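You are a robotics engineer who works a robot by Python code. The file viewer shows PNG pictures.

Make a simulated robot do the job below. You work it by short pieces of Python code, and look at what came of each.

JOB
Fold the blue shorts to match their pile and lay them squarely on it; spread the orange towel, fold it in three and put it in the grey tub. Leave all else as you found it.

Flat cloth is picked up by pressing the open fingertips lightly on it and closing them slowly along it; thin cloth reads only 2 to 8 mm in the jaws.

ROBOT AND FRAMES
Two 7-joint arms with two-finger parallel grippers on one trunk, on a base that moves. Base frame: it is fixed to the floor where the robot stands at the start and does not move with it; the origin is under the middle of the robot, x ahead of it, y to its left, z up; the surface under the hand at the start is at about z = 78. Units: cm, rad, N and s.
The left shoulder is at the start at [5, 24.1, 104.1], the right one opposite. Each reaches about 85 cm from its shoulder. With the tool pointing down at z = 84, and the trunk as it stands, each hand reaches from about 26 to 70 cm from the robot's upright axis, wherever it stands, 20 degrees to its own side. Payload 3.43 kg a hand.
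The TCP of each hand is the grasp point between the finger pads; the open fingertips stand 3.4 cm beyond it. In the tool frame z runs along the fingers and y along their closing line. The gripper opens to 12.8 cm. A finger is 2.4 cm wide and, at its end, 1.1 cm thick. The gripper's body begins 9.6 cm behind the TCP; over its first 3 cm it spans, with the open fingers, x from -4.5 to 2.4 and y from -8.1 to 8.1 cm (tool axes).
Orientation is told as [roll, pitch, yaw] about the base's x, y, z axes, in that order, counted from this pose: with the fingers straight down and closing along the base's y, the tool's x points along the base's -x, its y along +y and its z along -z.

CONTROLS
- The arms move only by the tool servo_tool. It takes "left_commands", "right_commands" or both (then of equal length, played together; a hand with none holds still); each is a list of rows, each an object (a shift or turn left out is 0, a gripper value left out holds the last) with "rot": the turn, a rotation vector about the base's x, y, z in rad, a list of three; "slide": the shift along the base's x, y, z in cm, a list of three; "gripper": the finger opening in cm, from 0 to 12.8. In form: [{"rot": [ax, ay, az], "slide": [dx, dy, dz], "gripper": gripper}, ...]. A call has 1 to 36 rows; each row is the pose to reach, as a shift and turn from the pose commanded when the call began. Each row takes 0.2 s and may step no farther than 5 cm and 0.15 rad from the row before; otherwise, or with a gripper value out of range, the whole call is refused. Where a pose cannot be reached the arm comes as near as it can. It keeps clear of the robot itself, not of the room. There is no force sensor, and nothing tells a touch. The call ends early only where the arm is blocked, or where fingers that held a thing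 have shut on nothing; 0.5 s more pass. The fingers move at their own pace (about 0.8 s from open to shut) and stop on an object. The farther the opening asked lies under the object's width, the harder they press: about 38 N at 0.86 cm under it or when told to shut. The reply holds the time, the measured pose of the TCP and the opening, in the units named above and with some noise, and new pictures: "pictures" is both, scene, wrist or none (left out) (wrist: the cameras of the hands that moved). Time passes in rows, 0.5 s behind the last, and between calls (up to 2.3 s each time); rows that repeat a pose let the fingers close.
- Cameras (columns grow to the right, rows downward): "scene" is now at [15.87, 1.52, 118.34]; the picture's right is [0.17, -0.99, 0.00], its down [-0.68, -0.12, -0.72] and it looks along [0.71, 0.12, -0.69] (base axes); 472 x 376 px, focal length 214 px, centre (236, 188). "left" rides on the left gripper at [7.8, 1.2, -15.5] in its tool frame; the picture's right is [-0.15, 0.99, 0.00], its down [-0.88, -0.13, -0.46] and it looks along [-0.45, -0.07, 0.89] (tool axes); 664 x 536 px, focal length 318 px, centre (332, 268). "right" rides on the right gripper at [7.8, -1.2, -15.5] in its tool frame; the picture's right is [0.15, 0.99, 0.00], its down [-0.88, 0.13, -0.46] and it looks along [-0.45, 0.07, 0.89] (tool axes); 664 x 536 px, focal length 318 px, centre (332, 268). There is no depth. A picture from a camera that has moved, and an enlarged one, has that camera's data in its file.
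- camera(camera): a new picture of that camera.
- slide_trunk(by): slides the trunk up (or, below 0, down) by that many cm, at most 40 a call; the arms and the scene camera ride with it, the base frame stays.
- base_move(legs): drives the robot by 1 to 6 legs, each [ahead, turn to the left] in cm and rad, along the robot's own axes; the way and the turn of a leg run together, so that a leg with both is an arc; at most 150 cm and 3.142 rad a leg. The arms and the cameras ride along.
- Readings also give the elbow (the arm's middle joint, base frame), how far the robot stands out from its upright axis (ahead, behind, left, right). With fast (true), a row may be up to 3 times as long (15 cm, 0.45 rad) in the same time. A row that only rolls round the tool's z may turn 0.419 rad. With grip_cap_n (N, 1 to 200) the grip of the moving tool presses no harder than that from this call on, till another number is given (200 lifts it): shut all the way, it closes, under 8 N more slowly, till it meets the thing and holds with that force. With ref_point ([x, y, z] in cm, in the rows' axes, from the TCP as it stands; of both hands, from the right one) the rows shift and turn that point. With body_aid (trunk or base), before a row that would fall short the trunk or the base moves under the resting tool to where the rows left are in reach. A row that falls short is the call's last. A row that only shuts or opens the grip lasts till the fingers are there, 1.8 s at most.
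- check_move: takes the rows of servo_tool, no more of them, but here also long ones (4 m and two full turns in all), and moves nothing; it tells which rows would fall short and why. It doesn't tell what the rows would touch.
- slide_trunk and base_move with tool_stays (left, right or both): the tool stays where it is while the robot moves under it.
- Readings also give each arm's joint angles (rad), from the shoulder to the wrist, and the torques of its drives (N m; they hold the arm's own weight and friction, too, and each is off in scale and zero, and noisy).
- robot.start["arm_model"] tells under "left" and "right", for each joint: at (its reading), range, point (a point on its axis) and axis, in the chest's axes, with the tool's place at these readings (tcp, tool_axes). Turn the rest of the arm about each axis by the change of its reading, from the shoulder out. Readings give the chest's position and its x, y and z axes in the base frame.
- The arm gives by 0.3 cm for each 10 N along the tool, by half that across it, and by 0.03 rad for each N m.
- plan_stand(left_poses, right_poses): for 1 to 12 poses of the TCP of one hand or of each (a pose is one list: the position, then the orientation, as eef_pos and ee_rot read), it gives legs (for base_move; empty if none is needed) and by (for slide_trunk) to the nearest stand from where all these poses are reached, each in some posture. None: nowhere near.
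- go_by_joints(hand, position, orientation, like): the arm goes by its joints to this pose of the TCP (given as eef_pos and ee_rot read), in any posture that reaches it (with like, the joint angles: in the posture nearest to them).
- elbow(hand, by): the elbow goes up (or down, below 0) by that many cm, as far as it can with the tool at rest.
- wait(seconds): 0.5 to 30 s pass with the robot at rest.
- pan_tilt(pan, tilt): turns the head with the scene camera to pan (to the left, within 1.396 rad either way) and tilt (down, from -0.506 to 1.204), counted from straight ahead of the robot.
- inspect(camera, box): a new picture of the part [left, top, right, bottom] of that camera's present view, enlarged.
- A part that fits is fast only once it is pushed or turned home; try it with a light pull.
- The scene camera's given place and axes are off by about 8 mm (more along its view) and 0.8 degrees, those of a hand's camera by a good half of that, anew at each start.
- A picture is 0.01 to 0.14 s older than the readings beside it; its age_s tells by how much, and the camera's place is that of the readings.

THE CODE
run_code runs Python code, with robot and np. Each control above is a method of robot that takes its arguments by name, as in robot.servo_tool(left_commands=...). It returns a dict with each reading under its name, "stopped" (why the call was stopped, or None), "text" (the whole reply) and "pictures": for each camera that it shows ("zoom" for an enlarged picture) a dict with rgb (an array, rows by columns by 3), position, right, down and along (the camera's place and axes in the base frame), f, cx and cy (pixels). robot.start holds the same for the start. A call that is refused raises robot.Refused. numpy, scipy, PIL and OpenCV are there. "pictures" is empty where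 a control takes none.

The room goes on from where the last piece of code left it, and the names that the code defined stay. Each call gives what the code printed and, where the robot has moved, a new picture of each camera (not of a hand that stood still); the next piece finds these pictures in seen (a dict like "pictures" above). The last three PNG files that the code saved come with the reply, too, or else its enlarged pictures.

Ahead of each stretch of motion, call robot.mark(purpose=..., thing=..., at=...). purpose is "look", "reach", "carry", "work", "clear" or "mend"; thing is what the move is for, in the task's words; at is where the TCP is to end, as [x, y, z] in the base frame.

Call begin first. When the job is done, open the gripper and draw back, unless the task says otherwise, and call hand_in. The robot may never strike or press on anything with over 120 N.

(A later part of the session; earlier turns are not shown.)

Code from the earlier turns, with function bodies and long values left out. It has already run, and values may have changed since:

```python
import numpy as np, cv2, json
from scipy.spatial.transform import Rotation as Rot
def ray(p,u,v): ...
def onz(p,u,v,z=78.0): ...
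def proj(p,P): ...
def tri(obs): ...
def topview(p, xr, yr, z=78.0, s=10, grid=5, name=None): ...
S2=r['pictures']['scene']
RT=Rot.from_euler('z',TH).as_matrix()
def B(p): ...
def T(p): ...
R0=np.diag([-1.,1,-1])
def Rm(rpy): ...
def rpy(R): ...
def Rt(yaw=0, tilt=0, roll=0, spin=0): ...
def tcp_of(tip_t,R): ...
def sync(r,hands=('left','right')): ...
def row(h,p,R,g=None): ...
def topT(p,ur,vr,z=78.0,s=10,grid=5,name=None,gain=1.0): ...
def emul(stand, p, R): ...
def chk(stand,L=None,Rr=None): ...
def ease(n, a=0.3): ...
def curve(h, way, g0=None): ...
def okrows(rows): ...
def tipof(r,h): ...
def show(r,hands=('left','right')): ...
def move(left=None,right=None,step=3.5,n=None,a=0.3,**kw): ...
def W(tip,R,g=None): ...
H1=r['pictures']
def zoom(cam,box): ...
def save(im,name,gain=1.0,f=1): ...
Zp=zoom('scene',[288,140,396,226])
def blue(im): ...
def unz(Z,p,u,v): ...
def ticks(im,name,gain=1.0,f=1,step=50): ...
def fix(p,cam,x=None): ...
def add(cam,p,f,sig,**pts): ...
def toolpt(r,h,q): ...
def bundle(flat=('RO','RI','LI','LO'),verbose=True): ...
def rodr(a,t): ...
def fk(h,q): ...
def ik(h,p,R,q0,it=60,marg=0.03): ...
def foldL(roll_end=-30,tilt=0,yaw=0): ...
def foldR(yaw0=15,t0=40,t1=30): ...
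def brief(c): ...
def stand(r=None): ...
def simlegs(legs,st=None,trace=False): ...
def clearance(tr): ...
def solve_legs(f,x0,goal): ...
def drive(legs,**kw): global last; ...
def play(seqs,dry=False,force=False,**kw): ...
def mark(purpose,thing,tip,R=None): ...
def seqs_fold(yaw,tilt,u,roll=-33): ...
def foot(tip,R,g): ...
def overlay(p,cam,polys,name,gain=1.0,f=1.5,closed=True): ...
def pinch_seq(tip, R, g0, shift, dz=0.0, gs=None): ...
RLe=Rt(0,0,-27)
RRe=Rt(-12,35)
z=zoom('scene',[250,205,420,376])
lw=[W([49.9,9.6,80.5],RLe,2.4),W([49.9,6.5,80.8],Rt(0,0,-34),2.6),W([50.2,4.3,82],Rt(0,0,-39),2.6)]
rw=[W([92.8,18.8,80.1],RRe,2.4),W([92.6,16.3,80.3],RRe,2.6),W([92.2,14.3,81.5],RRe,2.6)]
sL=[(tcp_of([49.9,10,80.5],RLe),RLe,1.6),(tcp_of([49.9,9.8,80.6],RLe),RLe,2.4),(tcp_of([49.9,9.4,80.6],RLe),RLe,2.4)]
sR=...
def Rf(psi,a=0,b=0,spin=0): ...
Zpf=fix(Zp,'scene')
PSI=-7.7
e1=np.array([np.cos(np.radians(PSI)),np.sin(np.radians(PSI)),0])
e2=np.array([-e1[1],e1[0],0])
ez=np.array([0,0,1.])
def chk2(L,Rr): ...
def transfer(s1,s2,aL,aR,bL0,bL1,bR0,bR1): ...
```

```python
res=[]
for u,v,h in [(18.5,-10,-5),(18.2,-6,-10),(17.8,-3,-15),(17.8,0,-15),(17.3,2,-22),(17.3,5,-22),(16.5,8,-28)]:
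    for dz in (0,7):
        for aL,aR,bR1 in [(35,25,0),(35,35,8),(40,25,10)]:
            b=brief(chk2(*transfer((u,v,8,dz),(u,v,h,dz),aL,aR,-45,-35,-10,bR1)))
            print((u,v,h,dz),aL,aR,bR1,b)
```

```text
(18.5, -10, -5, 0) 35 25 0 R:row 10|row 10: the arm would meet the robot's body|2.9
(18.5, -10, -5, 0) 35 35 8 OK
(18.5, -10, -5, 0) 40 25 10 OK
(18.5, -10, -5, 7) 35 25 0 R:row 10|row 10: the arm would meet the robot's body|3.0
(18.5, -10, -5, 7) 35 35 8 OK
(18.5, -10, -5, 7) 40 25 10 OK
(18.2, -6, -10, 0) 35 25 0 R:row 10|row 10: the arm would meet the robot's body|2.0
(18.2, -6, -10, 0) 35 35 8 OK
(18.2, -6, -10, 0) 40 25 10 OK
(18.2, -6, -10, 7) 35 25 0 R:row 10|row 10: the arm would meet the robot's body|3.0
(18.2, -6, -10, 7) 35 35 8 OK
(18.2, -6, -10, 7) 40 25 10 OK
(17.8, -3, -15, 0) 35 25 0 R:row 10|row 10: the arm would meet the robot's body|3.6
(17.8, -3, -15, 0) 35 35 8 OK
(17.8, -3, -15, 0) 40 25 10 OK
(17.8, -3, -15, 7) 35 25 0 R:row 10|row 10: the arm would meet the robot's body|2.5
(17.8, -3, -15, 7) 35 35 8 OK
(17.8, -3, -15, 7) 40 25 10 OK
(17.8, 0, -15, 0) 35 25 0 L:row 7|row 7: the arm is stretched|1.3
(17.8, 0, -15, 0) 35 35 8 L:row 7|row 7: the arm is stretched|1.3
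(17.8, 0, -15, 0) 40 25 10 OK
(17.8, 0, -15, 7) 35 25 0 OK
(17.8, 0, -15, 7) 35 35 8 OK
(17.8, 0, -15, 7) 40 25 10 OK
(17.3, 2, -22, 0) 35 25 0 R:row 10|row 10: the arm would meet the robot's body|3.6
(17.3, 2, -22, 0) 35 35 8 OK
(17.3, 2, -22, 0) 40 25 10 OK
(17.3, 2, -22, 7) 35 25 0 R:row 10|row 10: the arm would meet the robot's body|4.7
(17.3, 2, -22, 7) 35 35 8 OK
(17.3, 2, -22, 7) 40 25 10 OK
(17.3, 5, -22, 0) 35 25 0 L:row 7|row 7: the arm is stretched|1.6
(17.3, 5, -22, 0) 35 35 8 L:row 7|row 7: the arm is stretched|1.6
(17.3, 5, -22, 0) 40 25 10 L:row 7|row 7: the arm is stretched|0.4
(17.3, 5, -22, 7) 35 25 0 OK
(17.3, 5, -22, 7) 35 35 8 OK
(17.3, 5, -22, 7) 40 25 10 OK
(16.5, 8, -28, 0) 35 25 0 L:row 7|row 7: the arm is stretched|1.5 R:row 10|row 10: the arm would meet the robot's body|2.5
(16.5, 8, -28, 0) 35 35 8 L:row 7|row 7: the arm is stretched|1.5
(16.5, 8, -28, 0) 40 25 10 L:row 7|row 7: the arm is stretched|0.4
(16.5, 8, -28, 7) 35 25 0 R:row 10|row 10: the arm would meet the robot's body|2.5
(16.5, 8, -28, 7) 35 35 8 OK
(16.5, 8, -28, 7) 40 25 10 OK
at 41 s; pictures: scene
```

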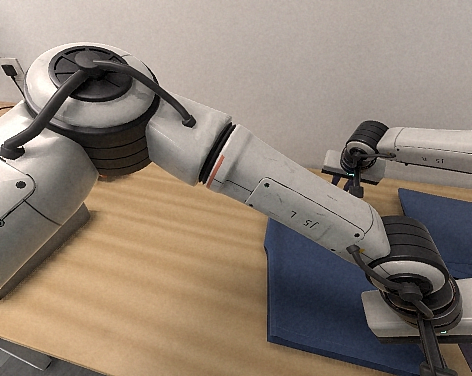

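```python
for (u,v) in [(372,345),(345,292),(325,252)]: print('floor/wall',np.round(T(onz(fix(S2,'scene'),u,v,0)),1))
for (u,v) in [(436,227),(317,110)]: print('table corner',np.round(T(onz(fix(S2,'scene'),u,v,78)),1))
for (u,v) in [(192,30),(190,78)]: print('floor/wall R',np.round(T(onz(fix(H1['right'],'right'),u,v,0)),1))
for u,v,h in [(18.5,-10,-5),(18.5,-7,-5),(18.2,-5,-10),(18.2,-3,-10),(17.8,0,-15),(17.8,2,-15)]:
    for dz in (0,6):
        for aL,aR,bR1 in [(38,35,8),(38,42,8)]:
            print((u,v,h,dz),aL,aR,bR1,brief(chk2(*transfer((u,v,h,dz),(u,v,h,dz),aL,aR,-45,-35,-10,bR1))))
```

```text
floor/wall [ 25.7 -67.    0. ]
floor/wall [ 49.5 -67.5   0. ]
floor/wall [ 73.7 -68.2   0. ]
table corner [ 37.  -53.2  78. ]
table corner [104.7 -55.   78. ]
floor/wall R [ 26.5 -62.7   0. ]
floor/wall R [ 39.9 -62.    0. ]
(18.5, -10, -5, 0) 38 35 8 OK
(18.5, -10, -5, 0) 38 42 8 R:row 10|row 10: the arm would meet the robot's body|0.8
(18.5, -10, -5, 6) 38 35 8 OK
(18.5, -10, -5, 6) 38 42 8 OK
(18.5, -7, -5, 0) 38 35 8 L:row 7|row 7: the arm is stretched|0.5
(18.5, -7, -5, 0) 38 42 8 L:row 7|row 7: the arm is stretched|0.5
(18.5, -7, -5, 6) 38 35 8 OK
(18.5, -7, -5, 6) 38 42 8 OK
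(18.2, -5, -10, 0) 38 35 8 OK
(18.2, -5, -10, 0) 38 42 8 OK
(18.2, -5, -10, 6) 38 35 8 OK
(18.2, -5, -10, 6) 38 42 8 OK
(18.2, -3, -10, 0) 38 35 8 L:row 7|row 7: the arm is stretched|0.6
(18.2, -3, -10, 0) 38 42 8 L:row 7|row 7: the arm is stretched|0.6
(18.2, -3, -10, 6) 38 35 8 OK
(18.2, -3, -10, 6) 38 42 8 OK
(17.8, 0, -15, 0) 38 35 8 L:row 7|row 7: the arm is stretched|0.5
(17.8, 0, -15, 0) 38 42 8 L:row 7|row 7: the arm is stretched|0.5
(17.8, 0, -15, 6) 38 35 8 OK
(17.8, 0, -15, 6) 38 42 8 OK
(17.8, 2, -15, 0) 38 35 8 L:row 7|row 7: the arm is stretched|1.7
(17.8, 2, -15, 0) 38 42 8 L:row 7|row 7: the arm is stretched|1.7
(17.8, 2, -15, 6) 38 35 8 OK
(17.8, 2, -15, 6) 38 42 8 OK
at 41 s; pictures: scene
```

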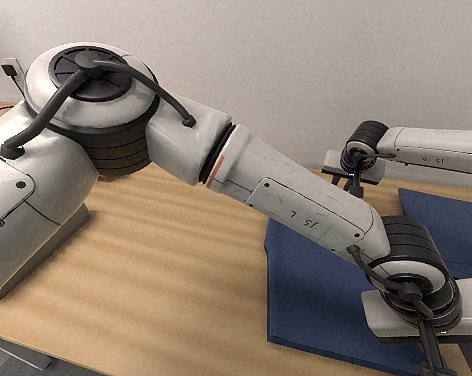

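```python
lw=[W([50,8,88],Rt(0,0,-33),3),W([53,32,98],Rt(25,0,-10),4),W([55,68,101],Rf(92,15),5.6)]
rw=[W([89,11,88],Rt(-15,33),3),W([78,10,98],Rt(-45,15,10),4),W([66,14,103],Rf(105,18,0,180),5.6)]
mark('clear','blue shorts',[55,68,101],Rf(92,15))
r=move(lw,rw,step=4.4,a=0.2,pictures='both')
S6=r['pictures']['scene']
z=zoom('scene',[240,165,472,376]); topT(fix(z,'scene'),(42,102),(-5,42),z=78.6,s=14,name='c.png',gain=1.8); save(z,'b.png',1.7,2)
```

```text
left tip(T) [ 54.97  68.03 101.01] err [-0.01  0.03  0.02] rerr 0.005 gap 5.51 q [2.639, 0.773, -2.239, 1.759, -1.068, 1.792, -0.935] tau [11.54, -3.34, 4.62, -3.61, -0.33, 0.18, -0.05] elb [ 30.  78. 124.]
right tip(T) [ 65.95  14.   103.01] err [-0.05  0.01  0.02] rerr 0.003 gap 5.45 q [2.29, 0.833, -1.848, 1.445, -0.848, 1.737, -1.025] tau [12.68, -3.88, 7.06, -3.98, 0.44, -0.27, 0.03] elb [ 46. -12. 118.]
t 46.0 chest z 104.17 {}
at 46 s; pictures: scene, right, left, c.png, b.png
```

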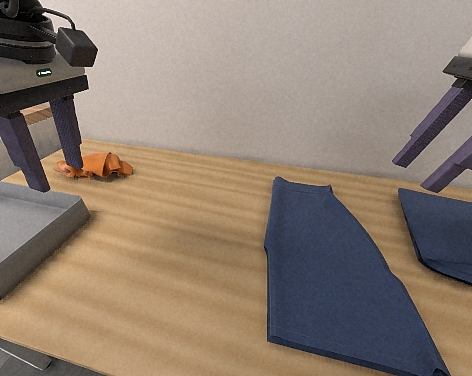

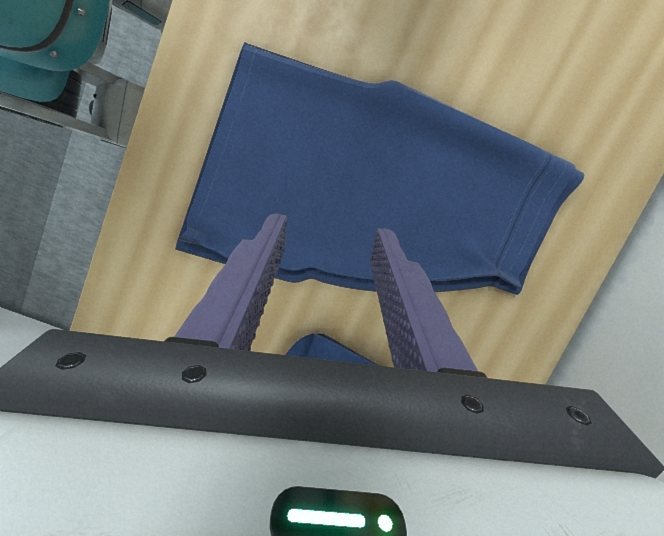

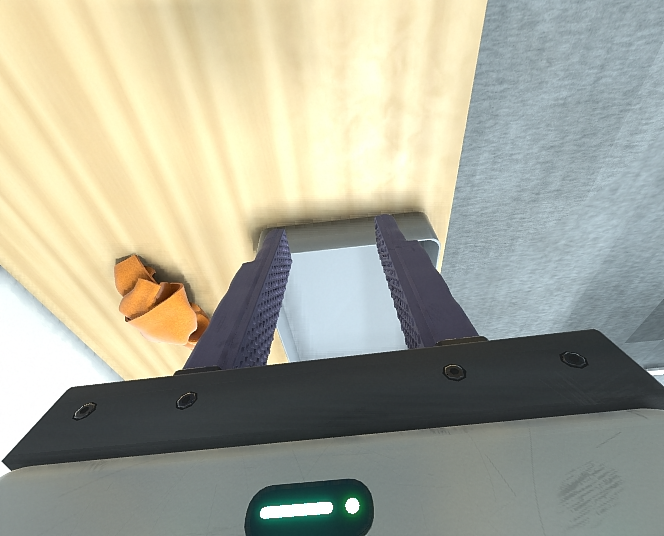

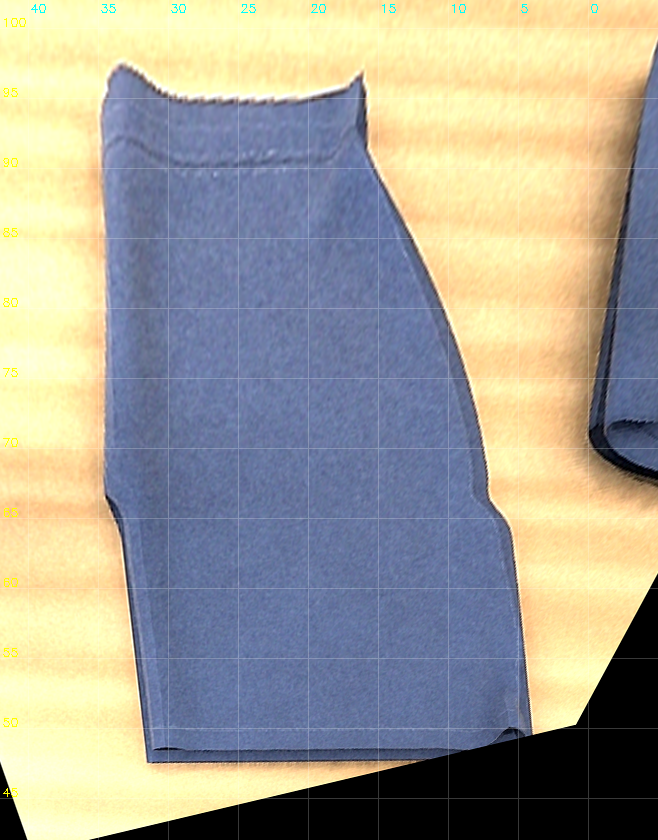

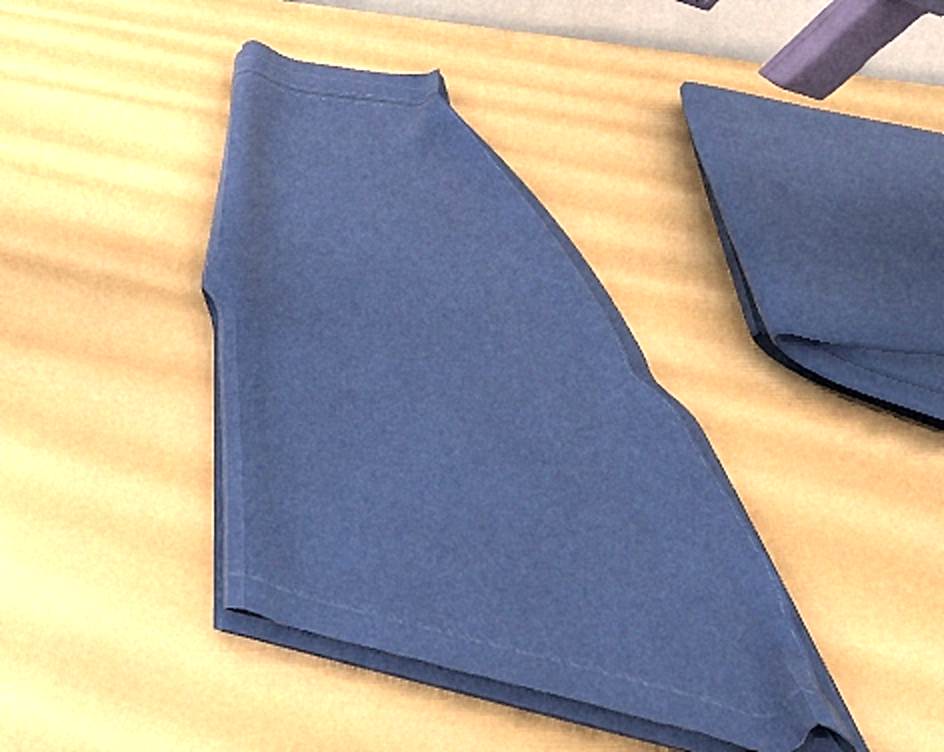

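```python
H5=dict(seen)
topT(fix(H5['right'],'right'),(42,102),(-5,42),z=78.5,s=14,name='a.png',gain=1.6)
mark('reach','blue shorts: across the middle',[68.3,31.5,90])
r=robot.slide_trunk(by=6); last=r; sync(r); print(r['chest position'])
legs=solve_legs(lambda x:[[-10,-0.25],[0,x[0]],[x[1],0],[13,x[2]],[3,0]],[-1.4,25,1.3],(18.0,-4.5,-10))
```

```text
[23.31, 27.71, 110.03]
[[-10.0, -0.25], [0.0, -1.4802], [26.2, 0.0], [13.0, 1.4356], [3.0, 0.0]] [ 18.   -4.5 -10. ] min clearance 4.5
at 47 s; pictures: scene, right, left, a.png
```

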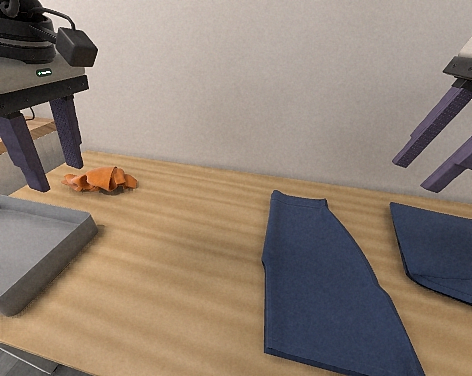

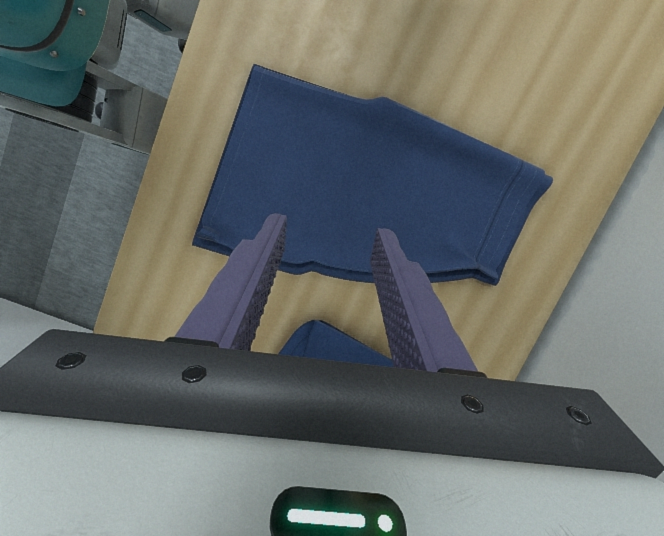

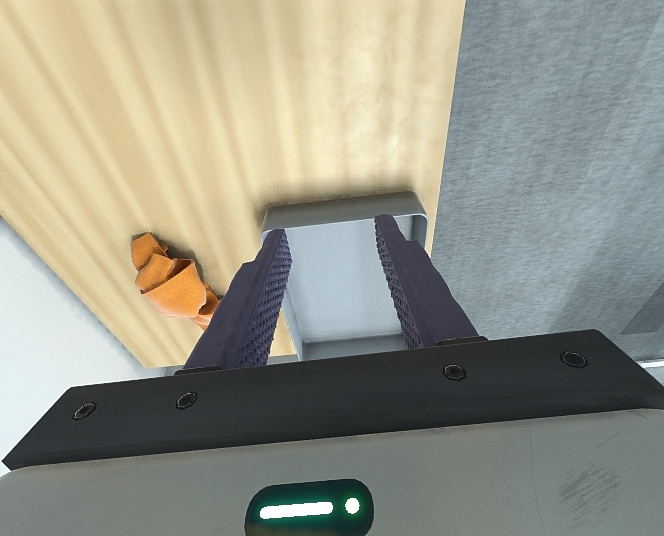

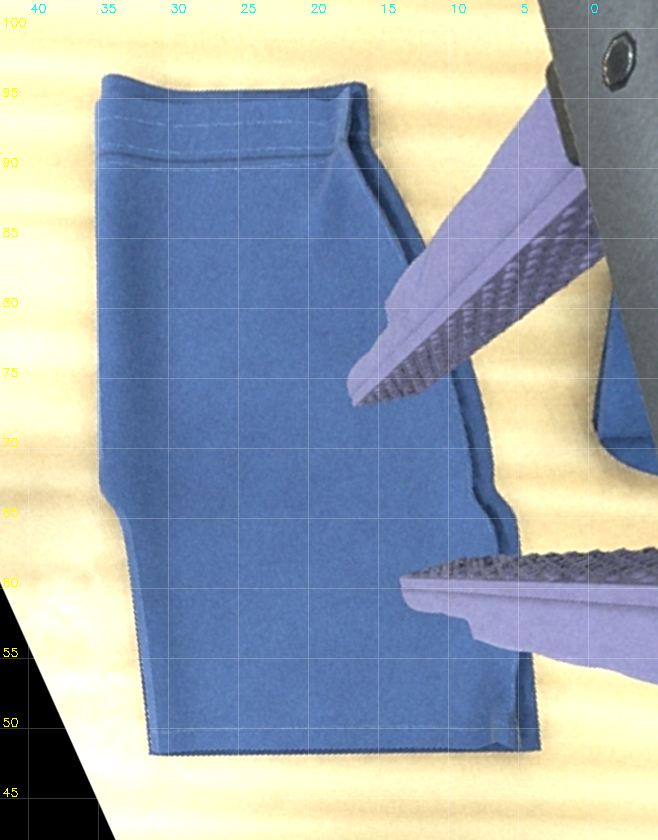

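```python
r=drive(legs); S7=r['pictures']['scene']
print(r['stands out'])
```

```text
stopped None stand [17.93 -4.55 -9.17] t 58.0
[52.0, 28.0, 52.0, 52.0]
at 58 s; pictures: scene, right, left
```

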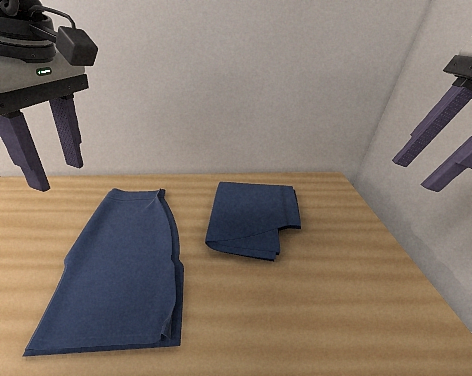

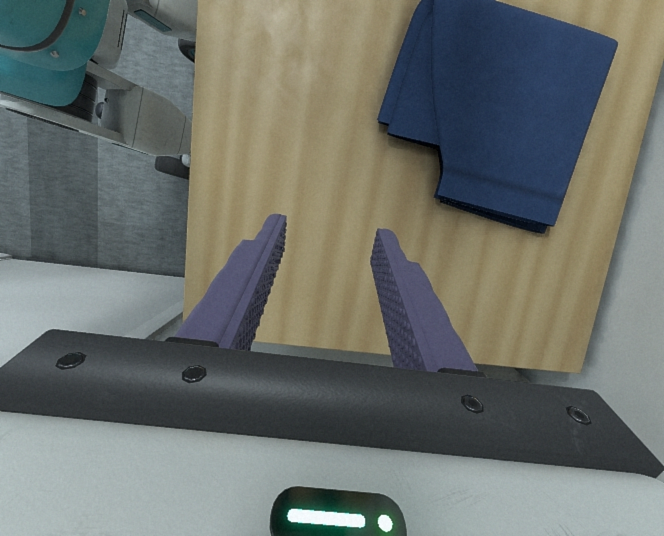

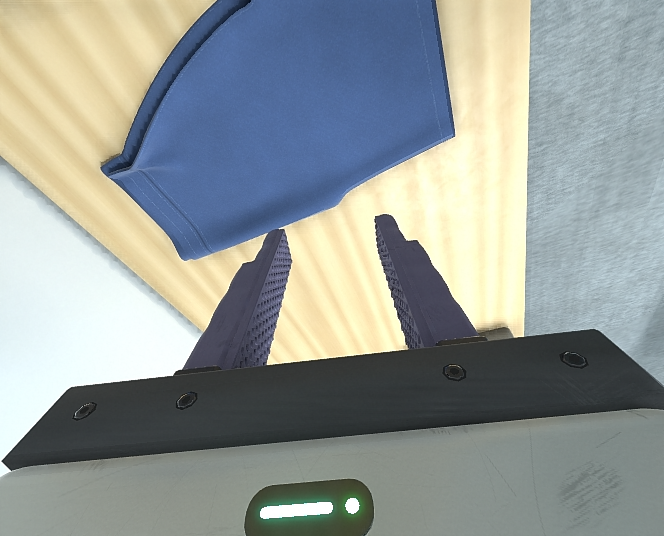

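```python
H6=dict(seen)
Zq=zoom('scene',[195,172,315,268]); Zq2=zoom('right',[360,0,640,245]); Zq3=zoom('scene',[10,180,220,365])
save(Zq,'a.png',2.2,2); save(Zq2,'b.png',2.0,1.5); topT(fix(Zq3,'scene'),(42,102),(-5,42),z=78.5,s=14,name='c.png',gain=1.9)
```

```text
at 58 s; pictures: a.png, b.png, c.png
```

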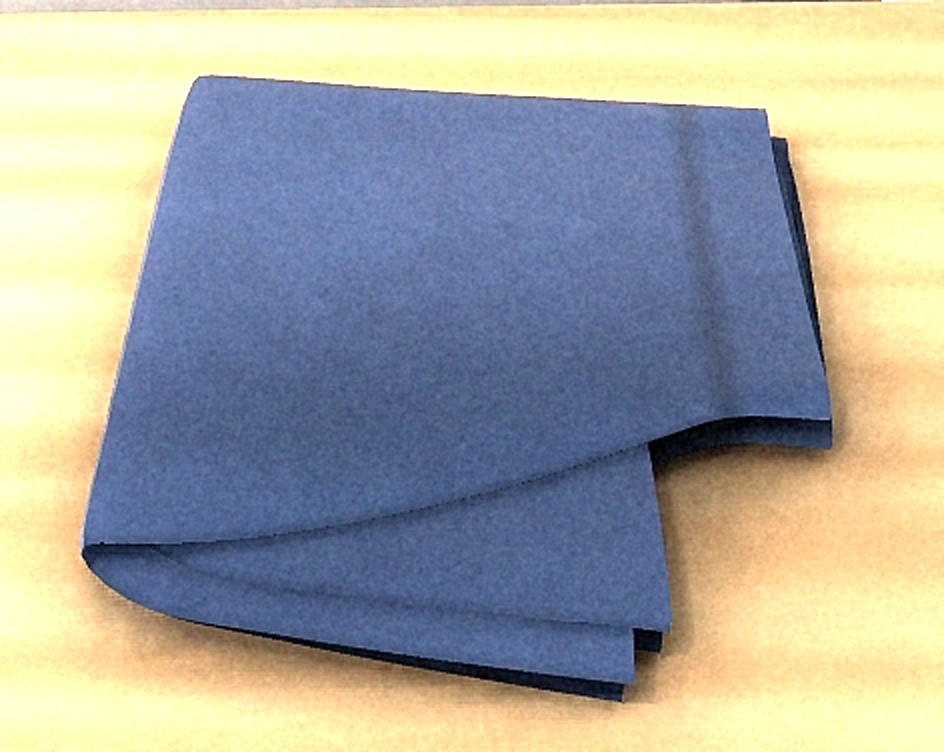

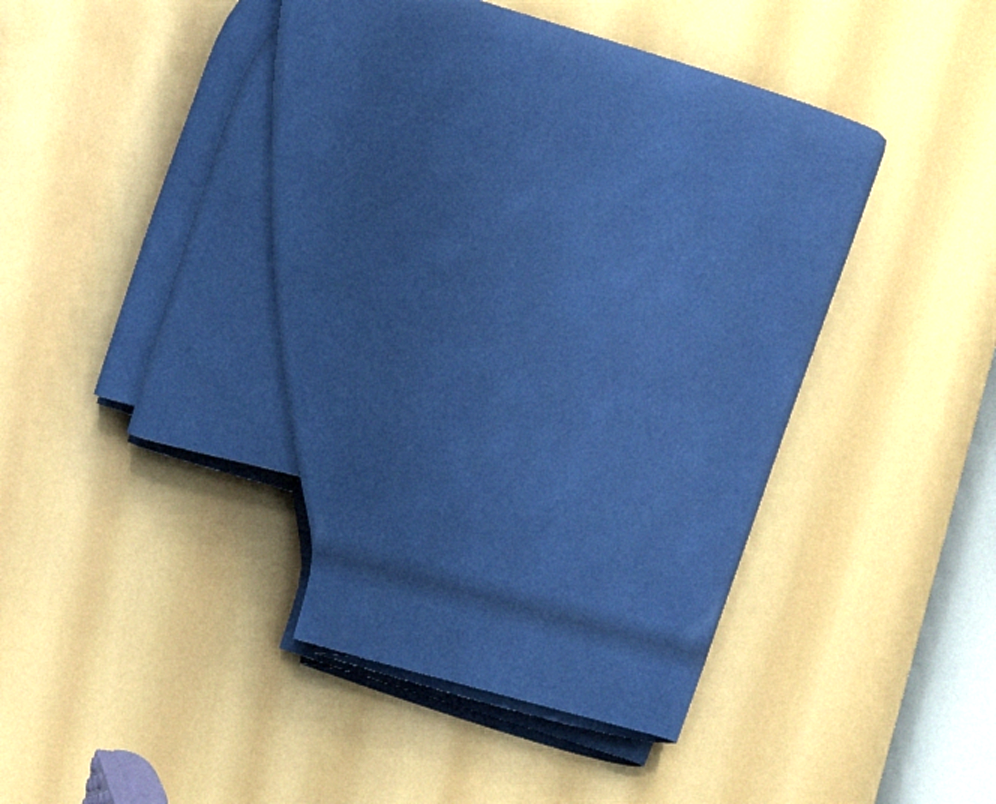

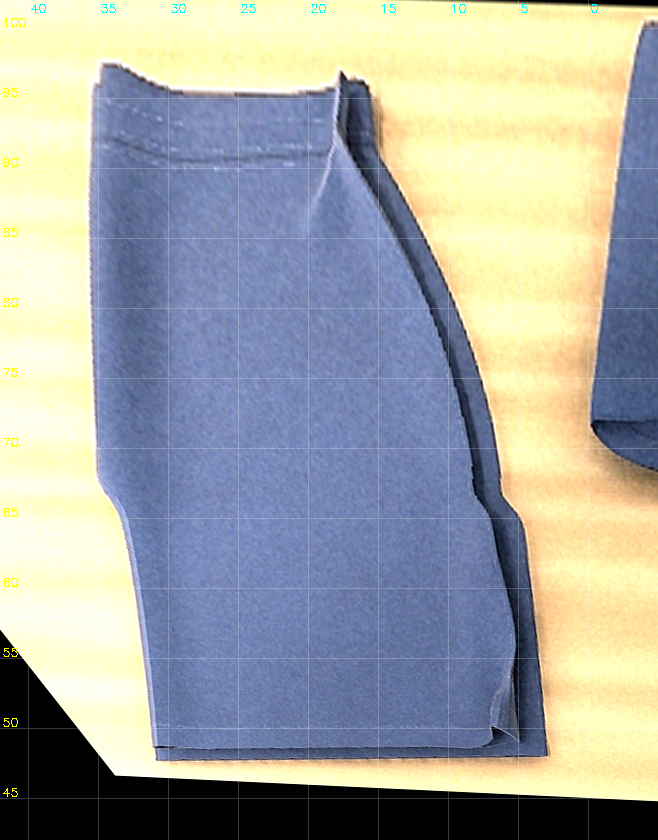

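```python
add('scene',Zq,2,1.5,FL=(198,77),FR=(766,109),D=(830,419),A=(671,629),Bq=(634,683),C=(623,701),F=(85,546))
add('right',Zq2,1.5,1.5,FL=(885,139),FR=(677,741),D=(294,639),A=(129,435),Bq=(95,393),C=(97,403))
add('scene',Zp,2,2,FL=(176,98),FR=(820,222))
PTS=bundle()
s=stand(); st=(s[0],s[1],s[2],0)
for aL,aR in [(38,35),(35,35),(33,30)]:
    print(aL,aR,brief(chk2(*[q[2:] for q in transfer(st,st,aL,aR,-45,-35,-10,8)])))
```

```text
scene [-0.44  0.07 -1.23] [ 0.13  0.02 -1.05]
left [0.02 0.08 0.36] [-0.22  0.16 -0.17]
right [ 0.27 -0.08  0.78] [-0.16 -0.37 -0.02]
w 1.1290588726953974 z 78.02164450538157 +- 0.1160344970278504 rms 0.5325223480857144
A [ 66.89 -19.87  79.69] [0.07 0.06 0.12]
BL [92.34 54.32 78.44] [0.73 0.2  0.49]
BR [92.57 14.96 78.31] [0.28 0.13 0.26]
Bq [ 65.13 -18.32  79.4 ] [0.07 0.05 0.11]
C [ 65.59 -18.25  77.73] [0.07 0.06 0.12]
D [ 75.8  -27.79  79.86] [0.13 0.08 0.17]
E [ 75.68 -28.15  78.31] [0.26 0.18 0.27]
F [70.6  -0.41 80.21] [0.11 0.06 0.14]
FL [97.45 -4.01 80.68] [0.24 0.1  0.22]
FR [ 94.68 -30.28  80.3 ] [0.25 0.12 0.26]
LI [48.04 38.13 77.9 ] [0.07 0.07 0.1 ]
LO [48.08 66.37 78.14] [0.12 0.11 0.14]
RI [47.98 31.27 77.88] [0.07 0.07 0.1 ]
RO [47.96  3.02 78.18] [0.06 0.06 0.11]
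WL [95.9  53.85 78.72] [0.78 0.19 0.49]
WT [91.6  34.84 78.22] [0.31 0.09 0.27]
crotch [66.89 34.83 77.77] [0.11 0.09 0.17]
38 35 OK
35 35 OK
33 30 L:row 5|row 5: the arm is stretched|0.3
at 58 s; pictures: scene
```

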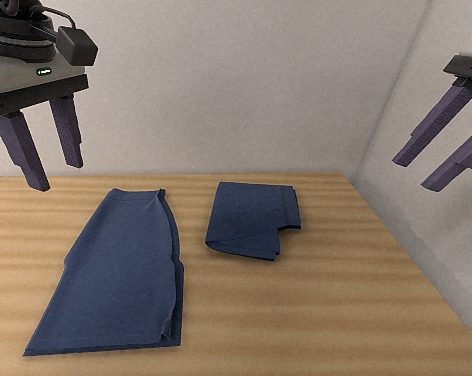

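```python
PSI=-7.2; e1=np.array([np.cos(np.radians(PSI)),np.sin(np.radians(PSI)),0]); e2=np.array([-e1[1],e1[0],0])
AL=36; AR=35
RL=Rf(90,AL); RR=Rf(90,AR,0,180)
gL=np.array([68.4,32.2,78.65]); gR=np.array([68.4,11.2,78.65])
lw=[W([66,32.5,92],Rf(88,30),5.6),W(gL+[0,0,3],RL,5.6),W(gL,RL,5.6)]
rw=[W([65,-3,97],Rf(90,30,0,180),5.6),W(gR+[0,-0.5,4],RR,5.6),W(gR,RR,5.6)]
mark('reach','blue shorts: across the middle',gL,RL)
r=move(lw,rw,step=4.0,a=0.35,pictures='both')
```

```text
left tip(T) [68.45 32.2  79.07] err [ 0.05 -0.02  0.41] rerr 0.007 gap 5.51 q [1.82, 0.857, -2.217, 1.726, -1.819, 1.635, -0.545] tau [11.23, -1.31, 3.82, -0.09, 0.3, -0.89, 0.0] elb [ 51.  37. 114.]
right tip(T) [68.41 11.15 79.08] err [ 0.01 -0.06  0.41] rerr 0.007 gap 5.45 q [1.564, -0.183, -1.92, 0.96, -0.897, 0.819, -0.86] tau [13.29, 0.04, 4.23, -0.78, -0.05, -0.15, -0.01] elb [ 50. -27. 109.]
t 62.9 chest z 110.01 {}
at 63 s; pictures: scene, right, left
```

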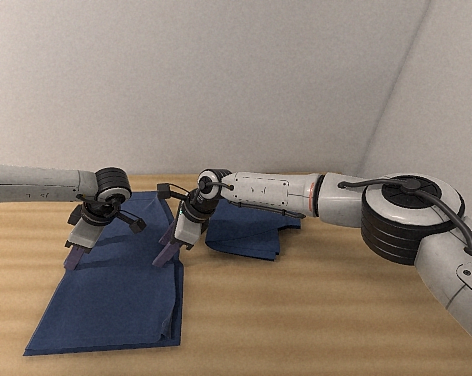

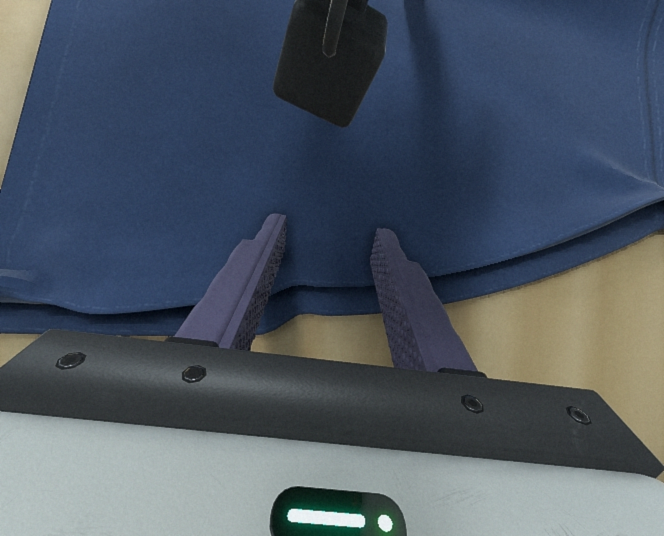

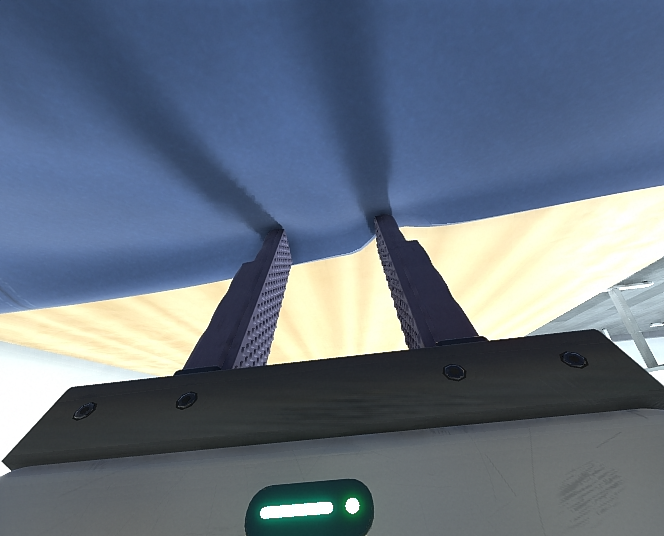

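```python
gs=[5.1,4.6,4.1,3.6,3.1,2.6,2.1,1.6,0.8,0,0,0]
mark('reach','blue shorts: pinch the cross fold',gL,RL)
r=play({'left':pinch_seq(gL,RL,5.6,[0,0,0],gs=gs),'right':pinch_seq(gR,RR,5.6,[0,0,0],gs=gs)},pictures='both')
save(zoom('right',[220,180,450,365]),'a.png',2.0,1.3); save(zoom('left',[230,150,430,310]),'b.png',1.3,1.3); save(zoom('scene',[10,180,220,365]),'c.png',1.8,2)
```

```text
left tip(T) [68.55 32.09 79.18] err [ 0.13 -0.12  0.52] rerr 0.010 gap 0.79 q [1.824, 0.859, -2.213, 1.731, -1.822, 1.635, -0.539] tau [10.12, -0.61, 2.87, -0.12, 0.65, -0.61, -0.03] elb [ 51.  37. 114.]
right tip(T) [68.46 11.24 79.09] err [0.04 0.02 0.42] rerr 0.009 gap 0.86 q [1.564, -0.183, -1.918, 0.962, -0.899, 0.815, -0.855] tau [13.84, 0.35, 4.51, -1.85, -0.07, 0.01, 0.01] elb [ 50. -27. 109.]
t 67.2 chest z 109.98 {}
at 67 s; pictures: scene, right, left, a.png, b.png, c.png
```

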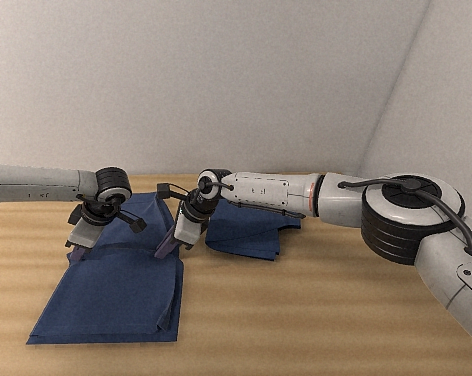

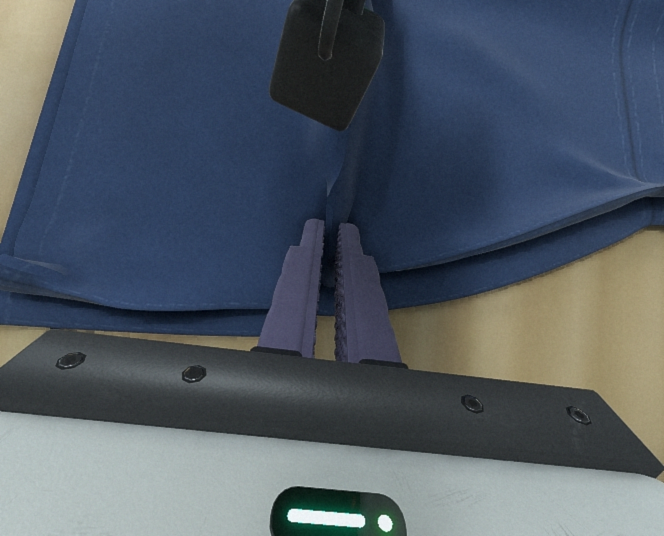

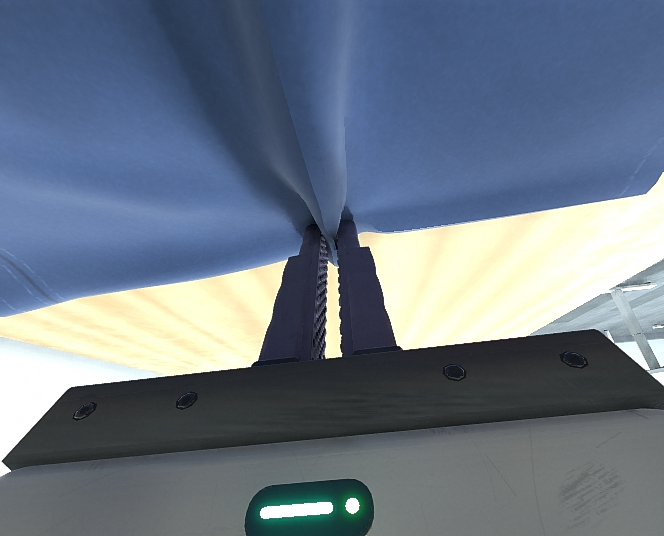

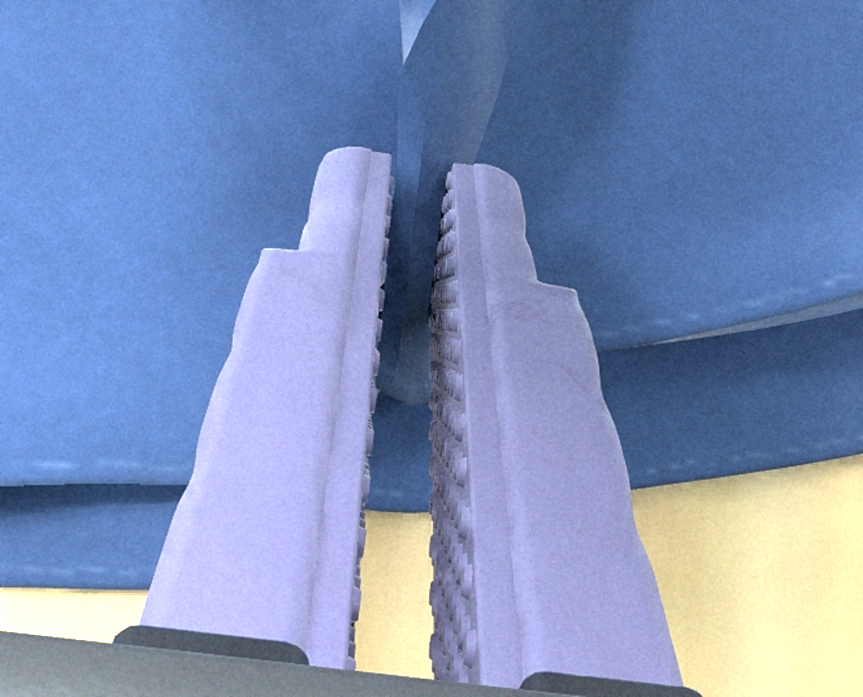

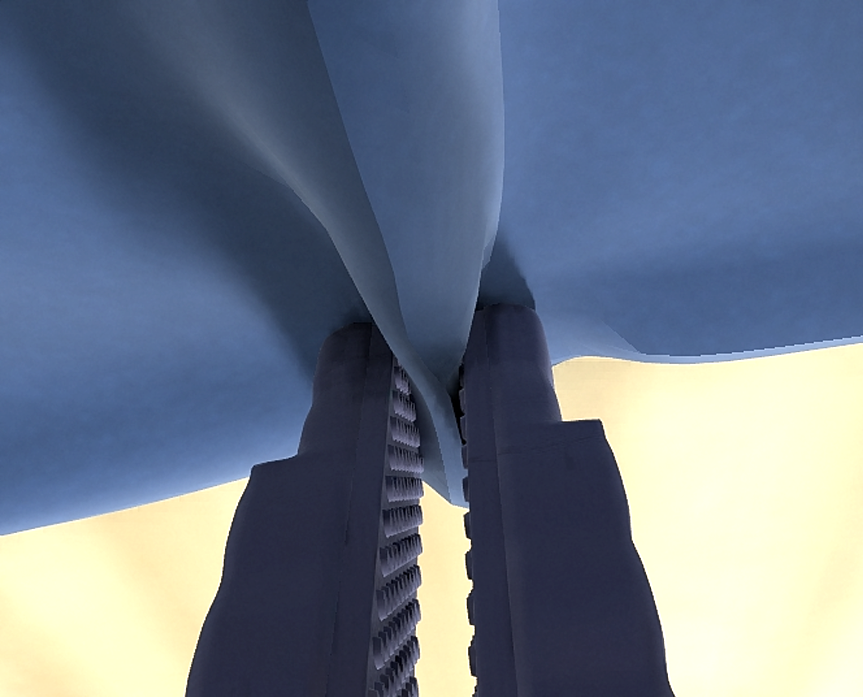

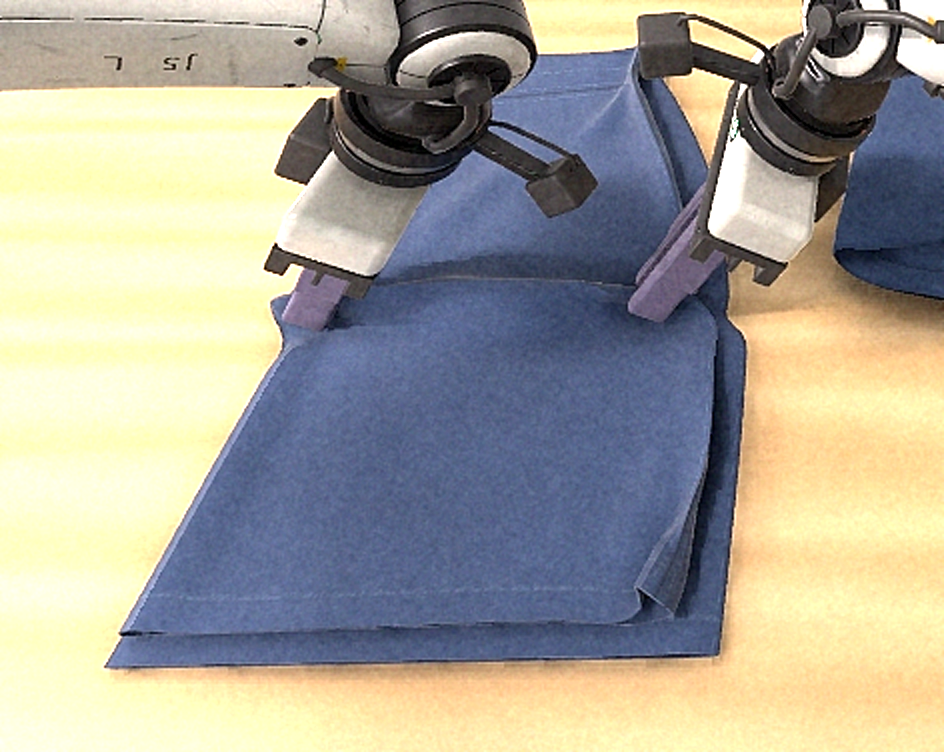

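```python
mark('carry','blue shorts',[94.8,-5.7,82.5],Rf(PSI,AL,-35))
r=move([W(gL+[0,0,8.5],RL)],[W(gR+[0,0,8.5],RR)],n=6,pictures='both')
save(zoom('right',[180,160,480,400]),'a.png',2.0,1.3); save(zoom('scene',[10,170,220,355]),'c.png',1.8,2)
```

```text
left tip(T) [68.41 32.12 87.14] err [ 0.01 -0.08 -0.01] rerr 0.003 gap 0.79 q [1.981, 0.909, -2.147, 1.78, -1.742, 1.794, -0.627] tau [14.63, -2.07, 5.21, -1.55, -0.75, 0.95, -0.01] elb [ 49.  38. 117.]
right tip(T) [68.42 11.19 87.13] err [ 0.   -0.01 -0.03] rerr 0.004 gap 0.32 q [1.717, -0.154, -1.847, 1.023, -0.871, 0.916, -0.771] tau [16.86, 1.47, 7.44, -2.67, 0.34, -0.67, 0.08] elb [ 50. -28. 114.]
t 69.0 chest z 109.98 {}
at 69 s; pictures: scene, right, left, a.png, c.png
```

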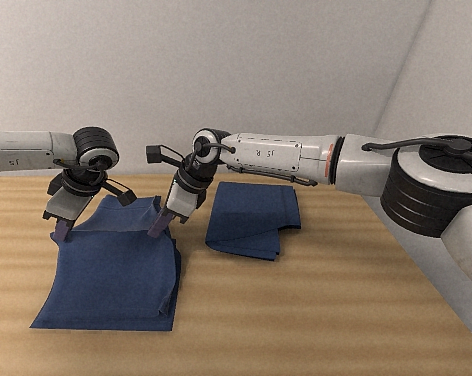

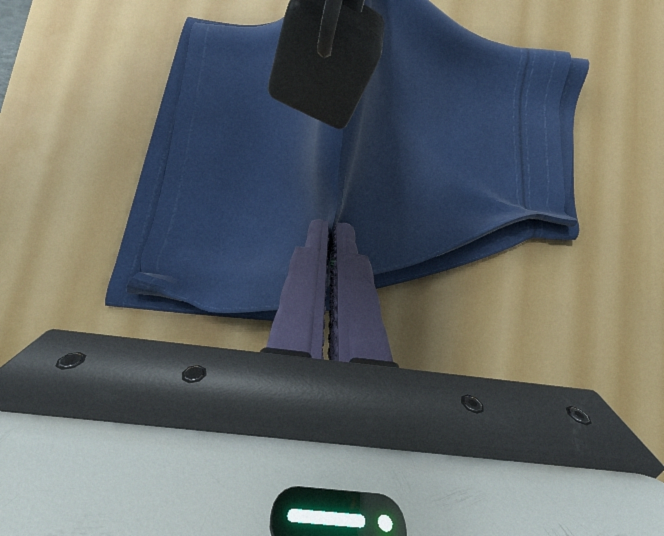

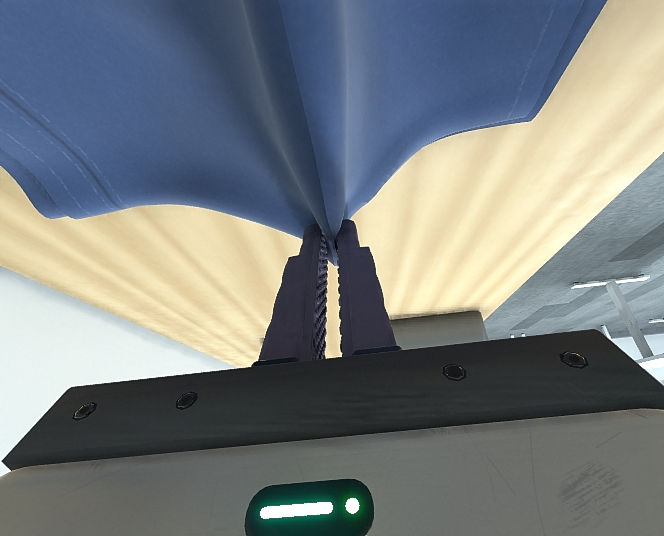

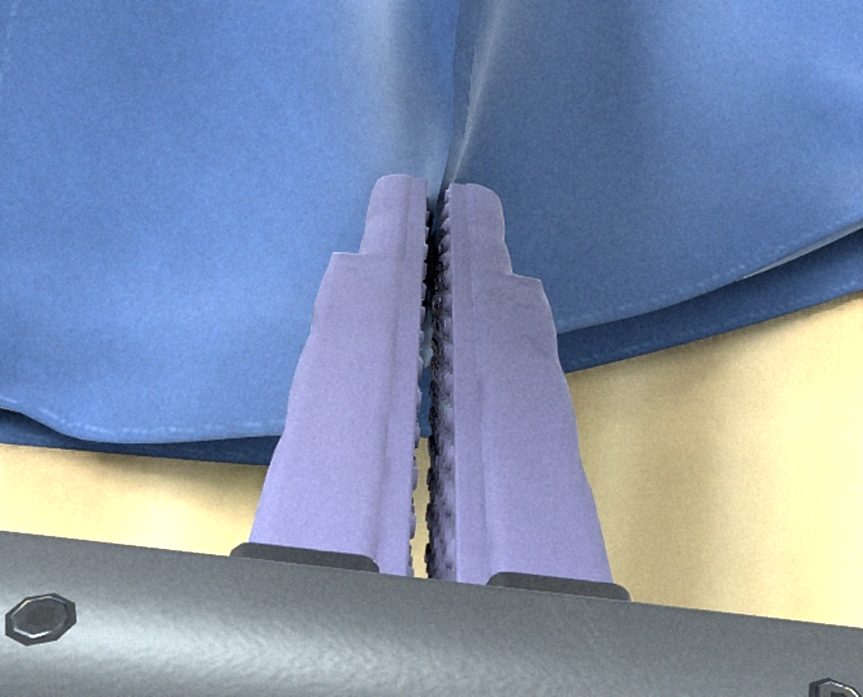

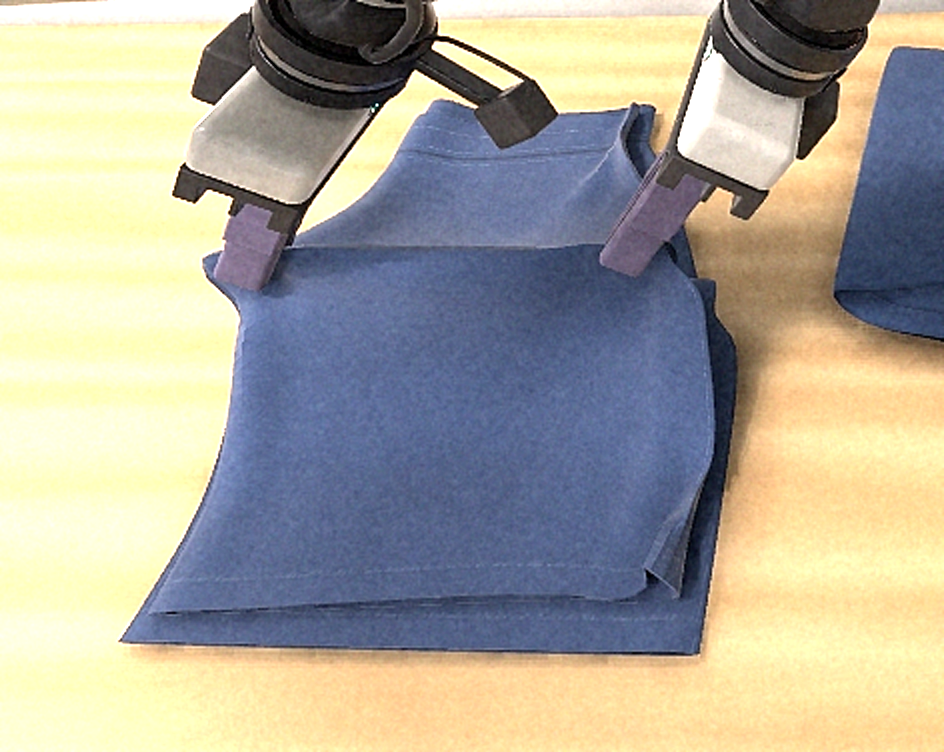

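```python
H7=dict(seen)
Zr7=zoom('right',[90,150,600,400]); topT(fix(Zr7,'right'),(45,100),(-3,25),z=78.3,s=18,name='a.png',gain=1.9)
Zs7=zoom('scene',[140,205,205,290]); save(Zs7,'b.png',2.2,2)
print(np.round(T(fix(Zr7,'right')['position']),1))
```

```text
[ 67.6   6.9 106.4]
at 69 s; pictures: a.png, b.png
```

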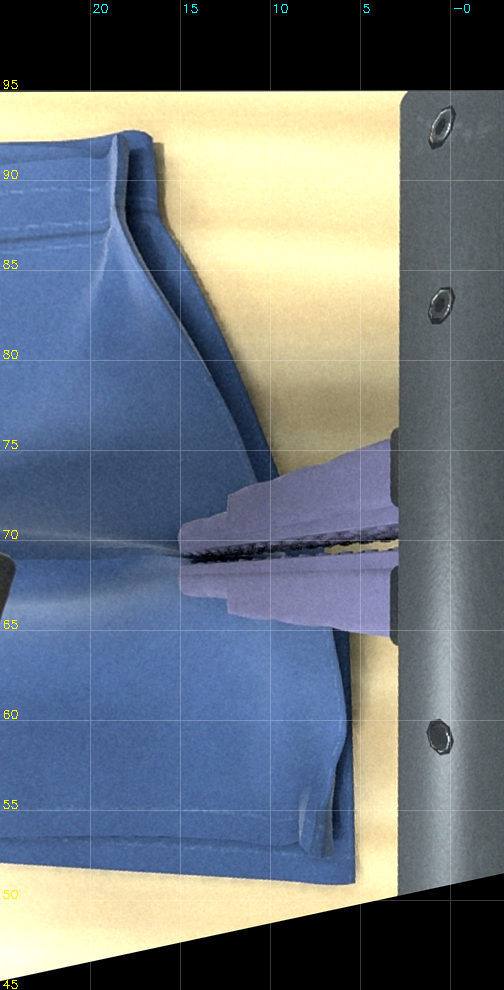

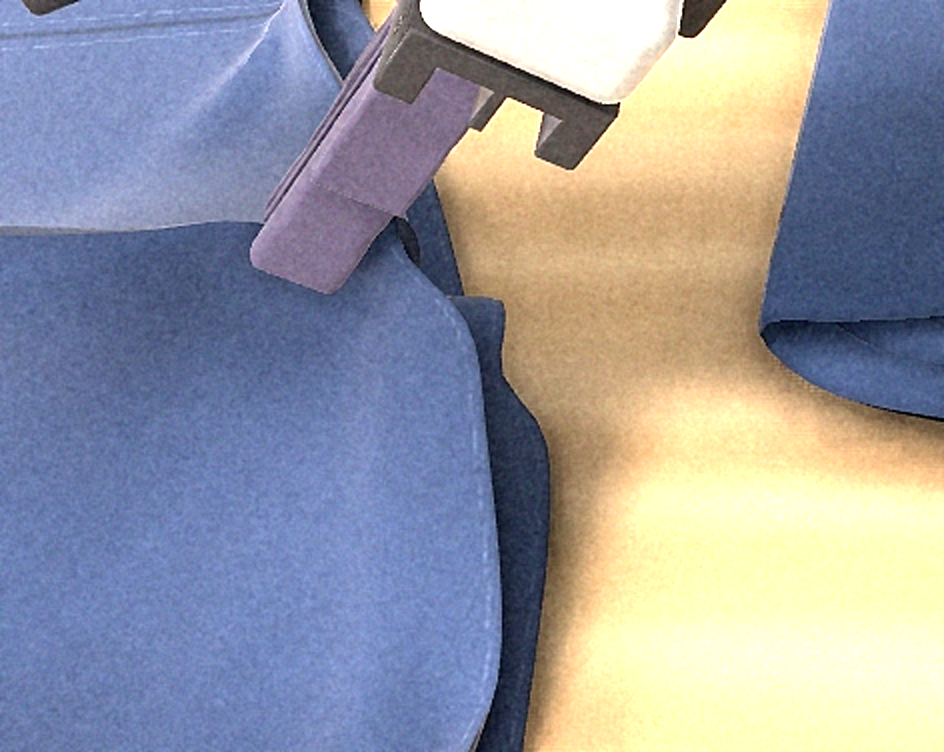

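```python
q=fix(Zs7,'scene')
for nm,(u,v) in dict(peak=(503,302),peak_in=(455,296),notch=(548,445),notch2=(503,370),topedge=(412,232),topbend=(470,330)).items():
    print(nm,[np.round(T(onz(q,u/2,v/2,z)),1).tolist() for z in (78.3,80,81,82,83,84,87)])
Zg=zoom('right',[300,270,365,360]); save(Zg,'a.png',2.2,1.3)
for v in (280,300,316,330,345): print(v,[np.round(T(onz(fix(H7['right'],'right'),329,v,z)),1).tolist() for z in (78.3,82,88)])
```

```text
peak [[73.4, 8.1, 78.3], [72.0, 7.6, 80.0], [71.1, 7.3, 81.0], [70.3, 7.0, 82.0], [69.5, 6.7, 83.0], [68.6, 6.4, 84.0], [66.1, 5.5, 87.0]]
peak_in [[73.7, 9.6, 78.3], [72.3, 9.1, 80.0], [71.4, 8.7, 81.0], [70.6, 8.4, 82.0], [69.7, 8.1, 83.0], [68.9, 7.8, 84.0], [66.4, 6.8, 87.0]]
notch [[68.0, 5.8, 78.3], [66.8, 5.4, 80.0], [66.1, 5.2, 81.0], [65.3, 4.9, 82.0], [64.6, 4.7, 83.0], [63.9, 4.4, 84.0], [61.7, 3.7, 87.0]]
notch2 [[70.8, 7.6, 78.3], [69.4, 7.1, 80.0], [68.6, 6.9, 81.0], [67.9, 6.6, 82.0], [67.1, 6.3, 83.0], [66.3, 6.0, 84.0], [64.0, 5.1, 87.0]]
topedge [[76.4, 11.6, 78.3], [74.9, 10.9, 80.0], [74.0, 10.6, 81.0], [73.1, 10.2, 82.0], [72.2, 9.8, 83.0], [71.3, 9.4, 84.0], [68.6, 8.3, 87.0]]
topbend [[72.3, 8.9, 78.3], [70.9, 8.4, 80.0], [70.1, 8.1, 81.0], [69.3, 7.8, 82.0], [68.5, 7.4, 83.0], [67.7, 7.1, 84.0], [65.2, 6.2, 87.0]]
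280 [[69.3, 9.8, 78.3], [69.1, 9.4, 82.0], [68.7, 8.8, 88.0]]
300 [[69.5, 8.0, 78.3], [69.2, 7.9, 82.0], [68.8, 7.6, 88.0]]
316 [[69.6, 6.6, 78.3], [69.4, 6.7, 82.0], [69.0, 6.7, 88.0]]
330 [[69.8, 5.4, 78.3], [69.5, 5.6, 82.0], [69.0, 5.9, 88.0]]
345 [[69.9, 4.1, 78.3], [69.6, 4.5, 82.0], [69.1, 5.1, 88.0]]
at 69 s; pictures: a.png
```

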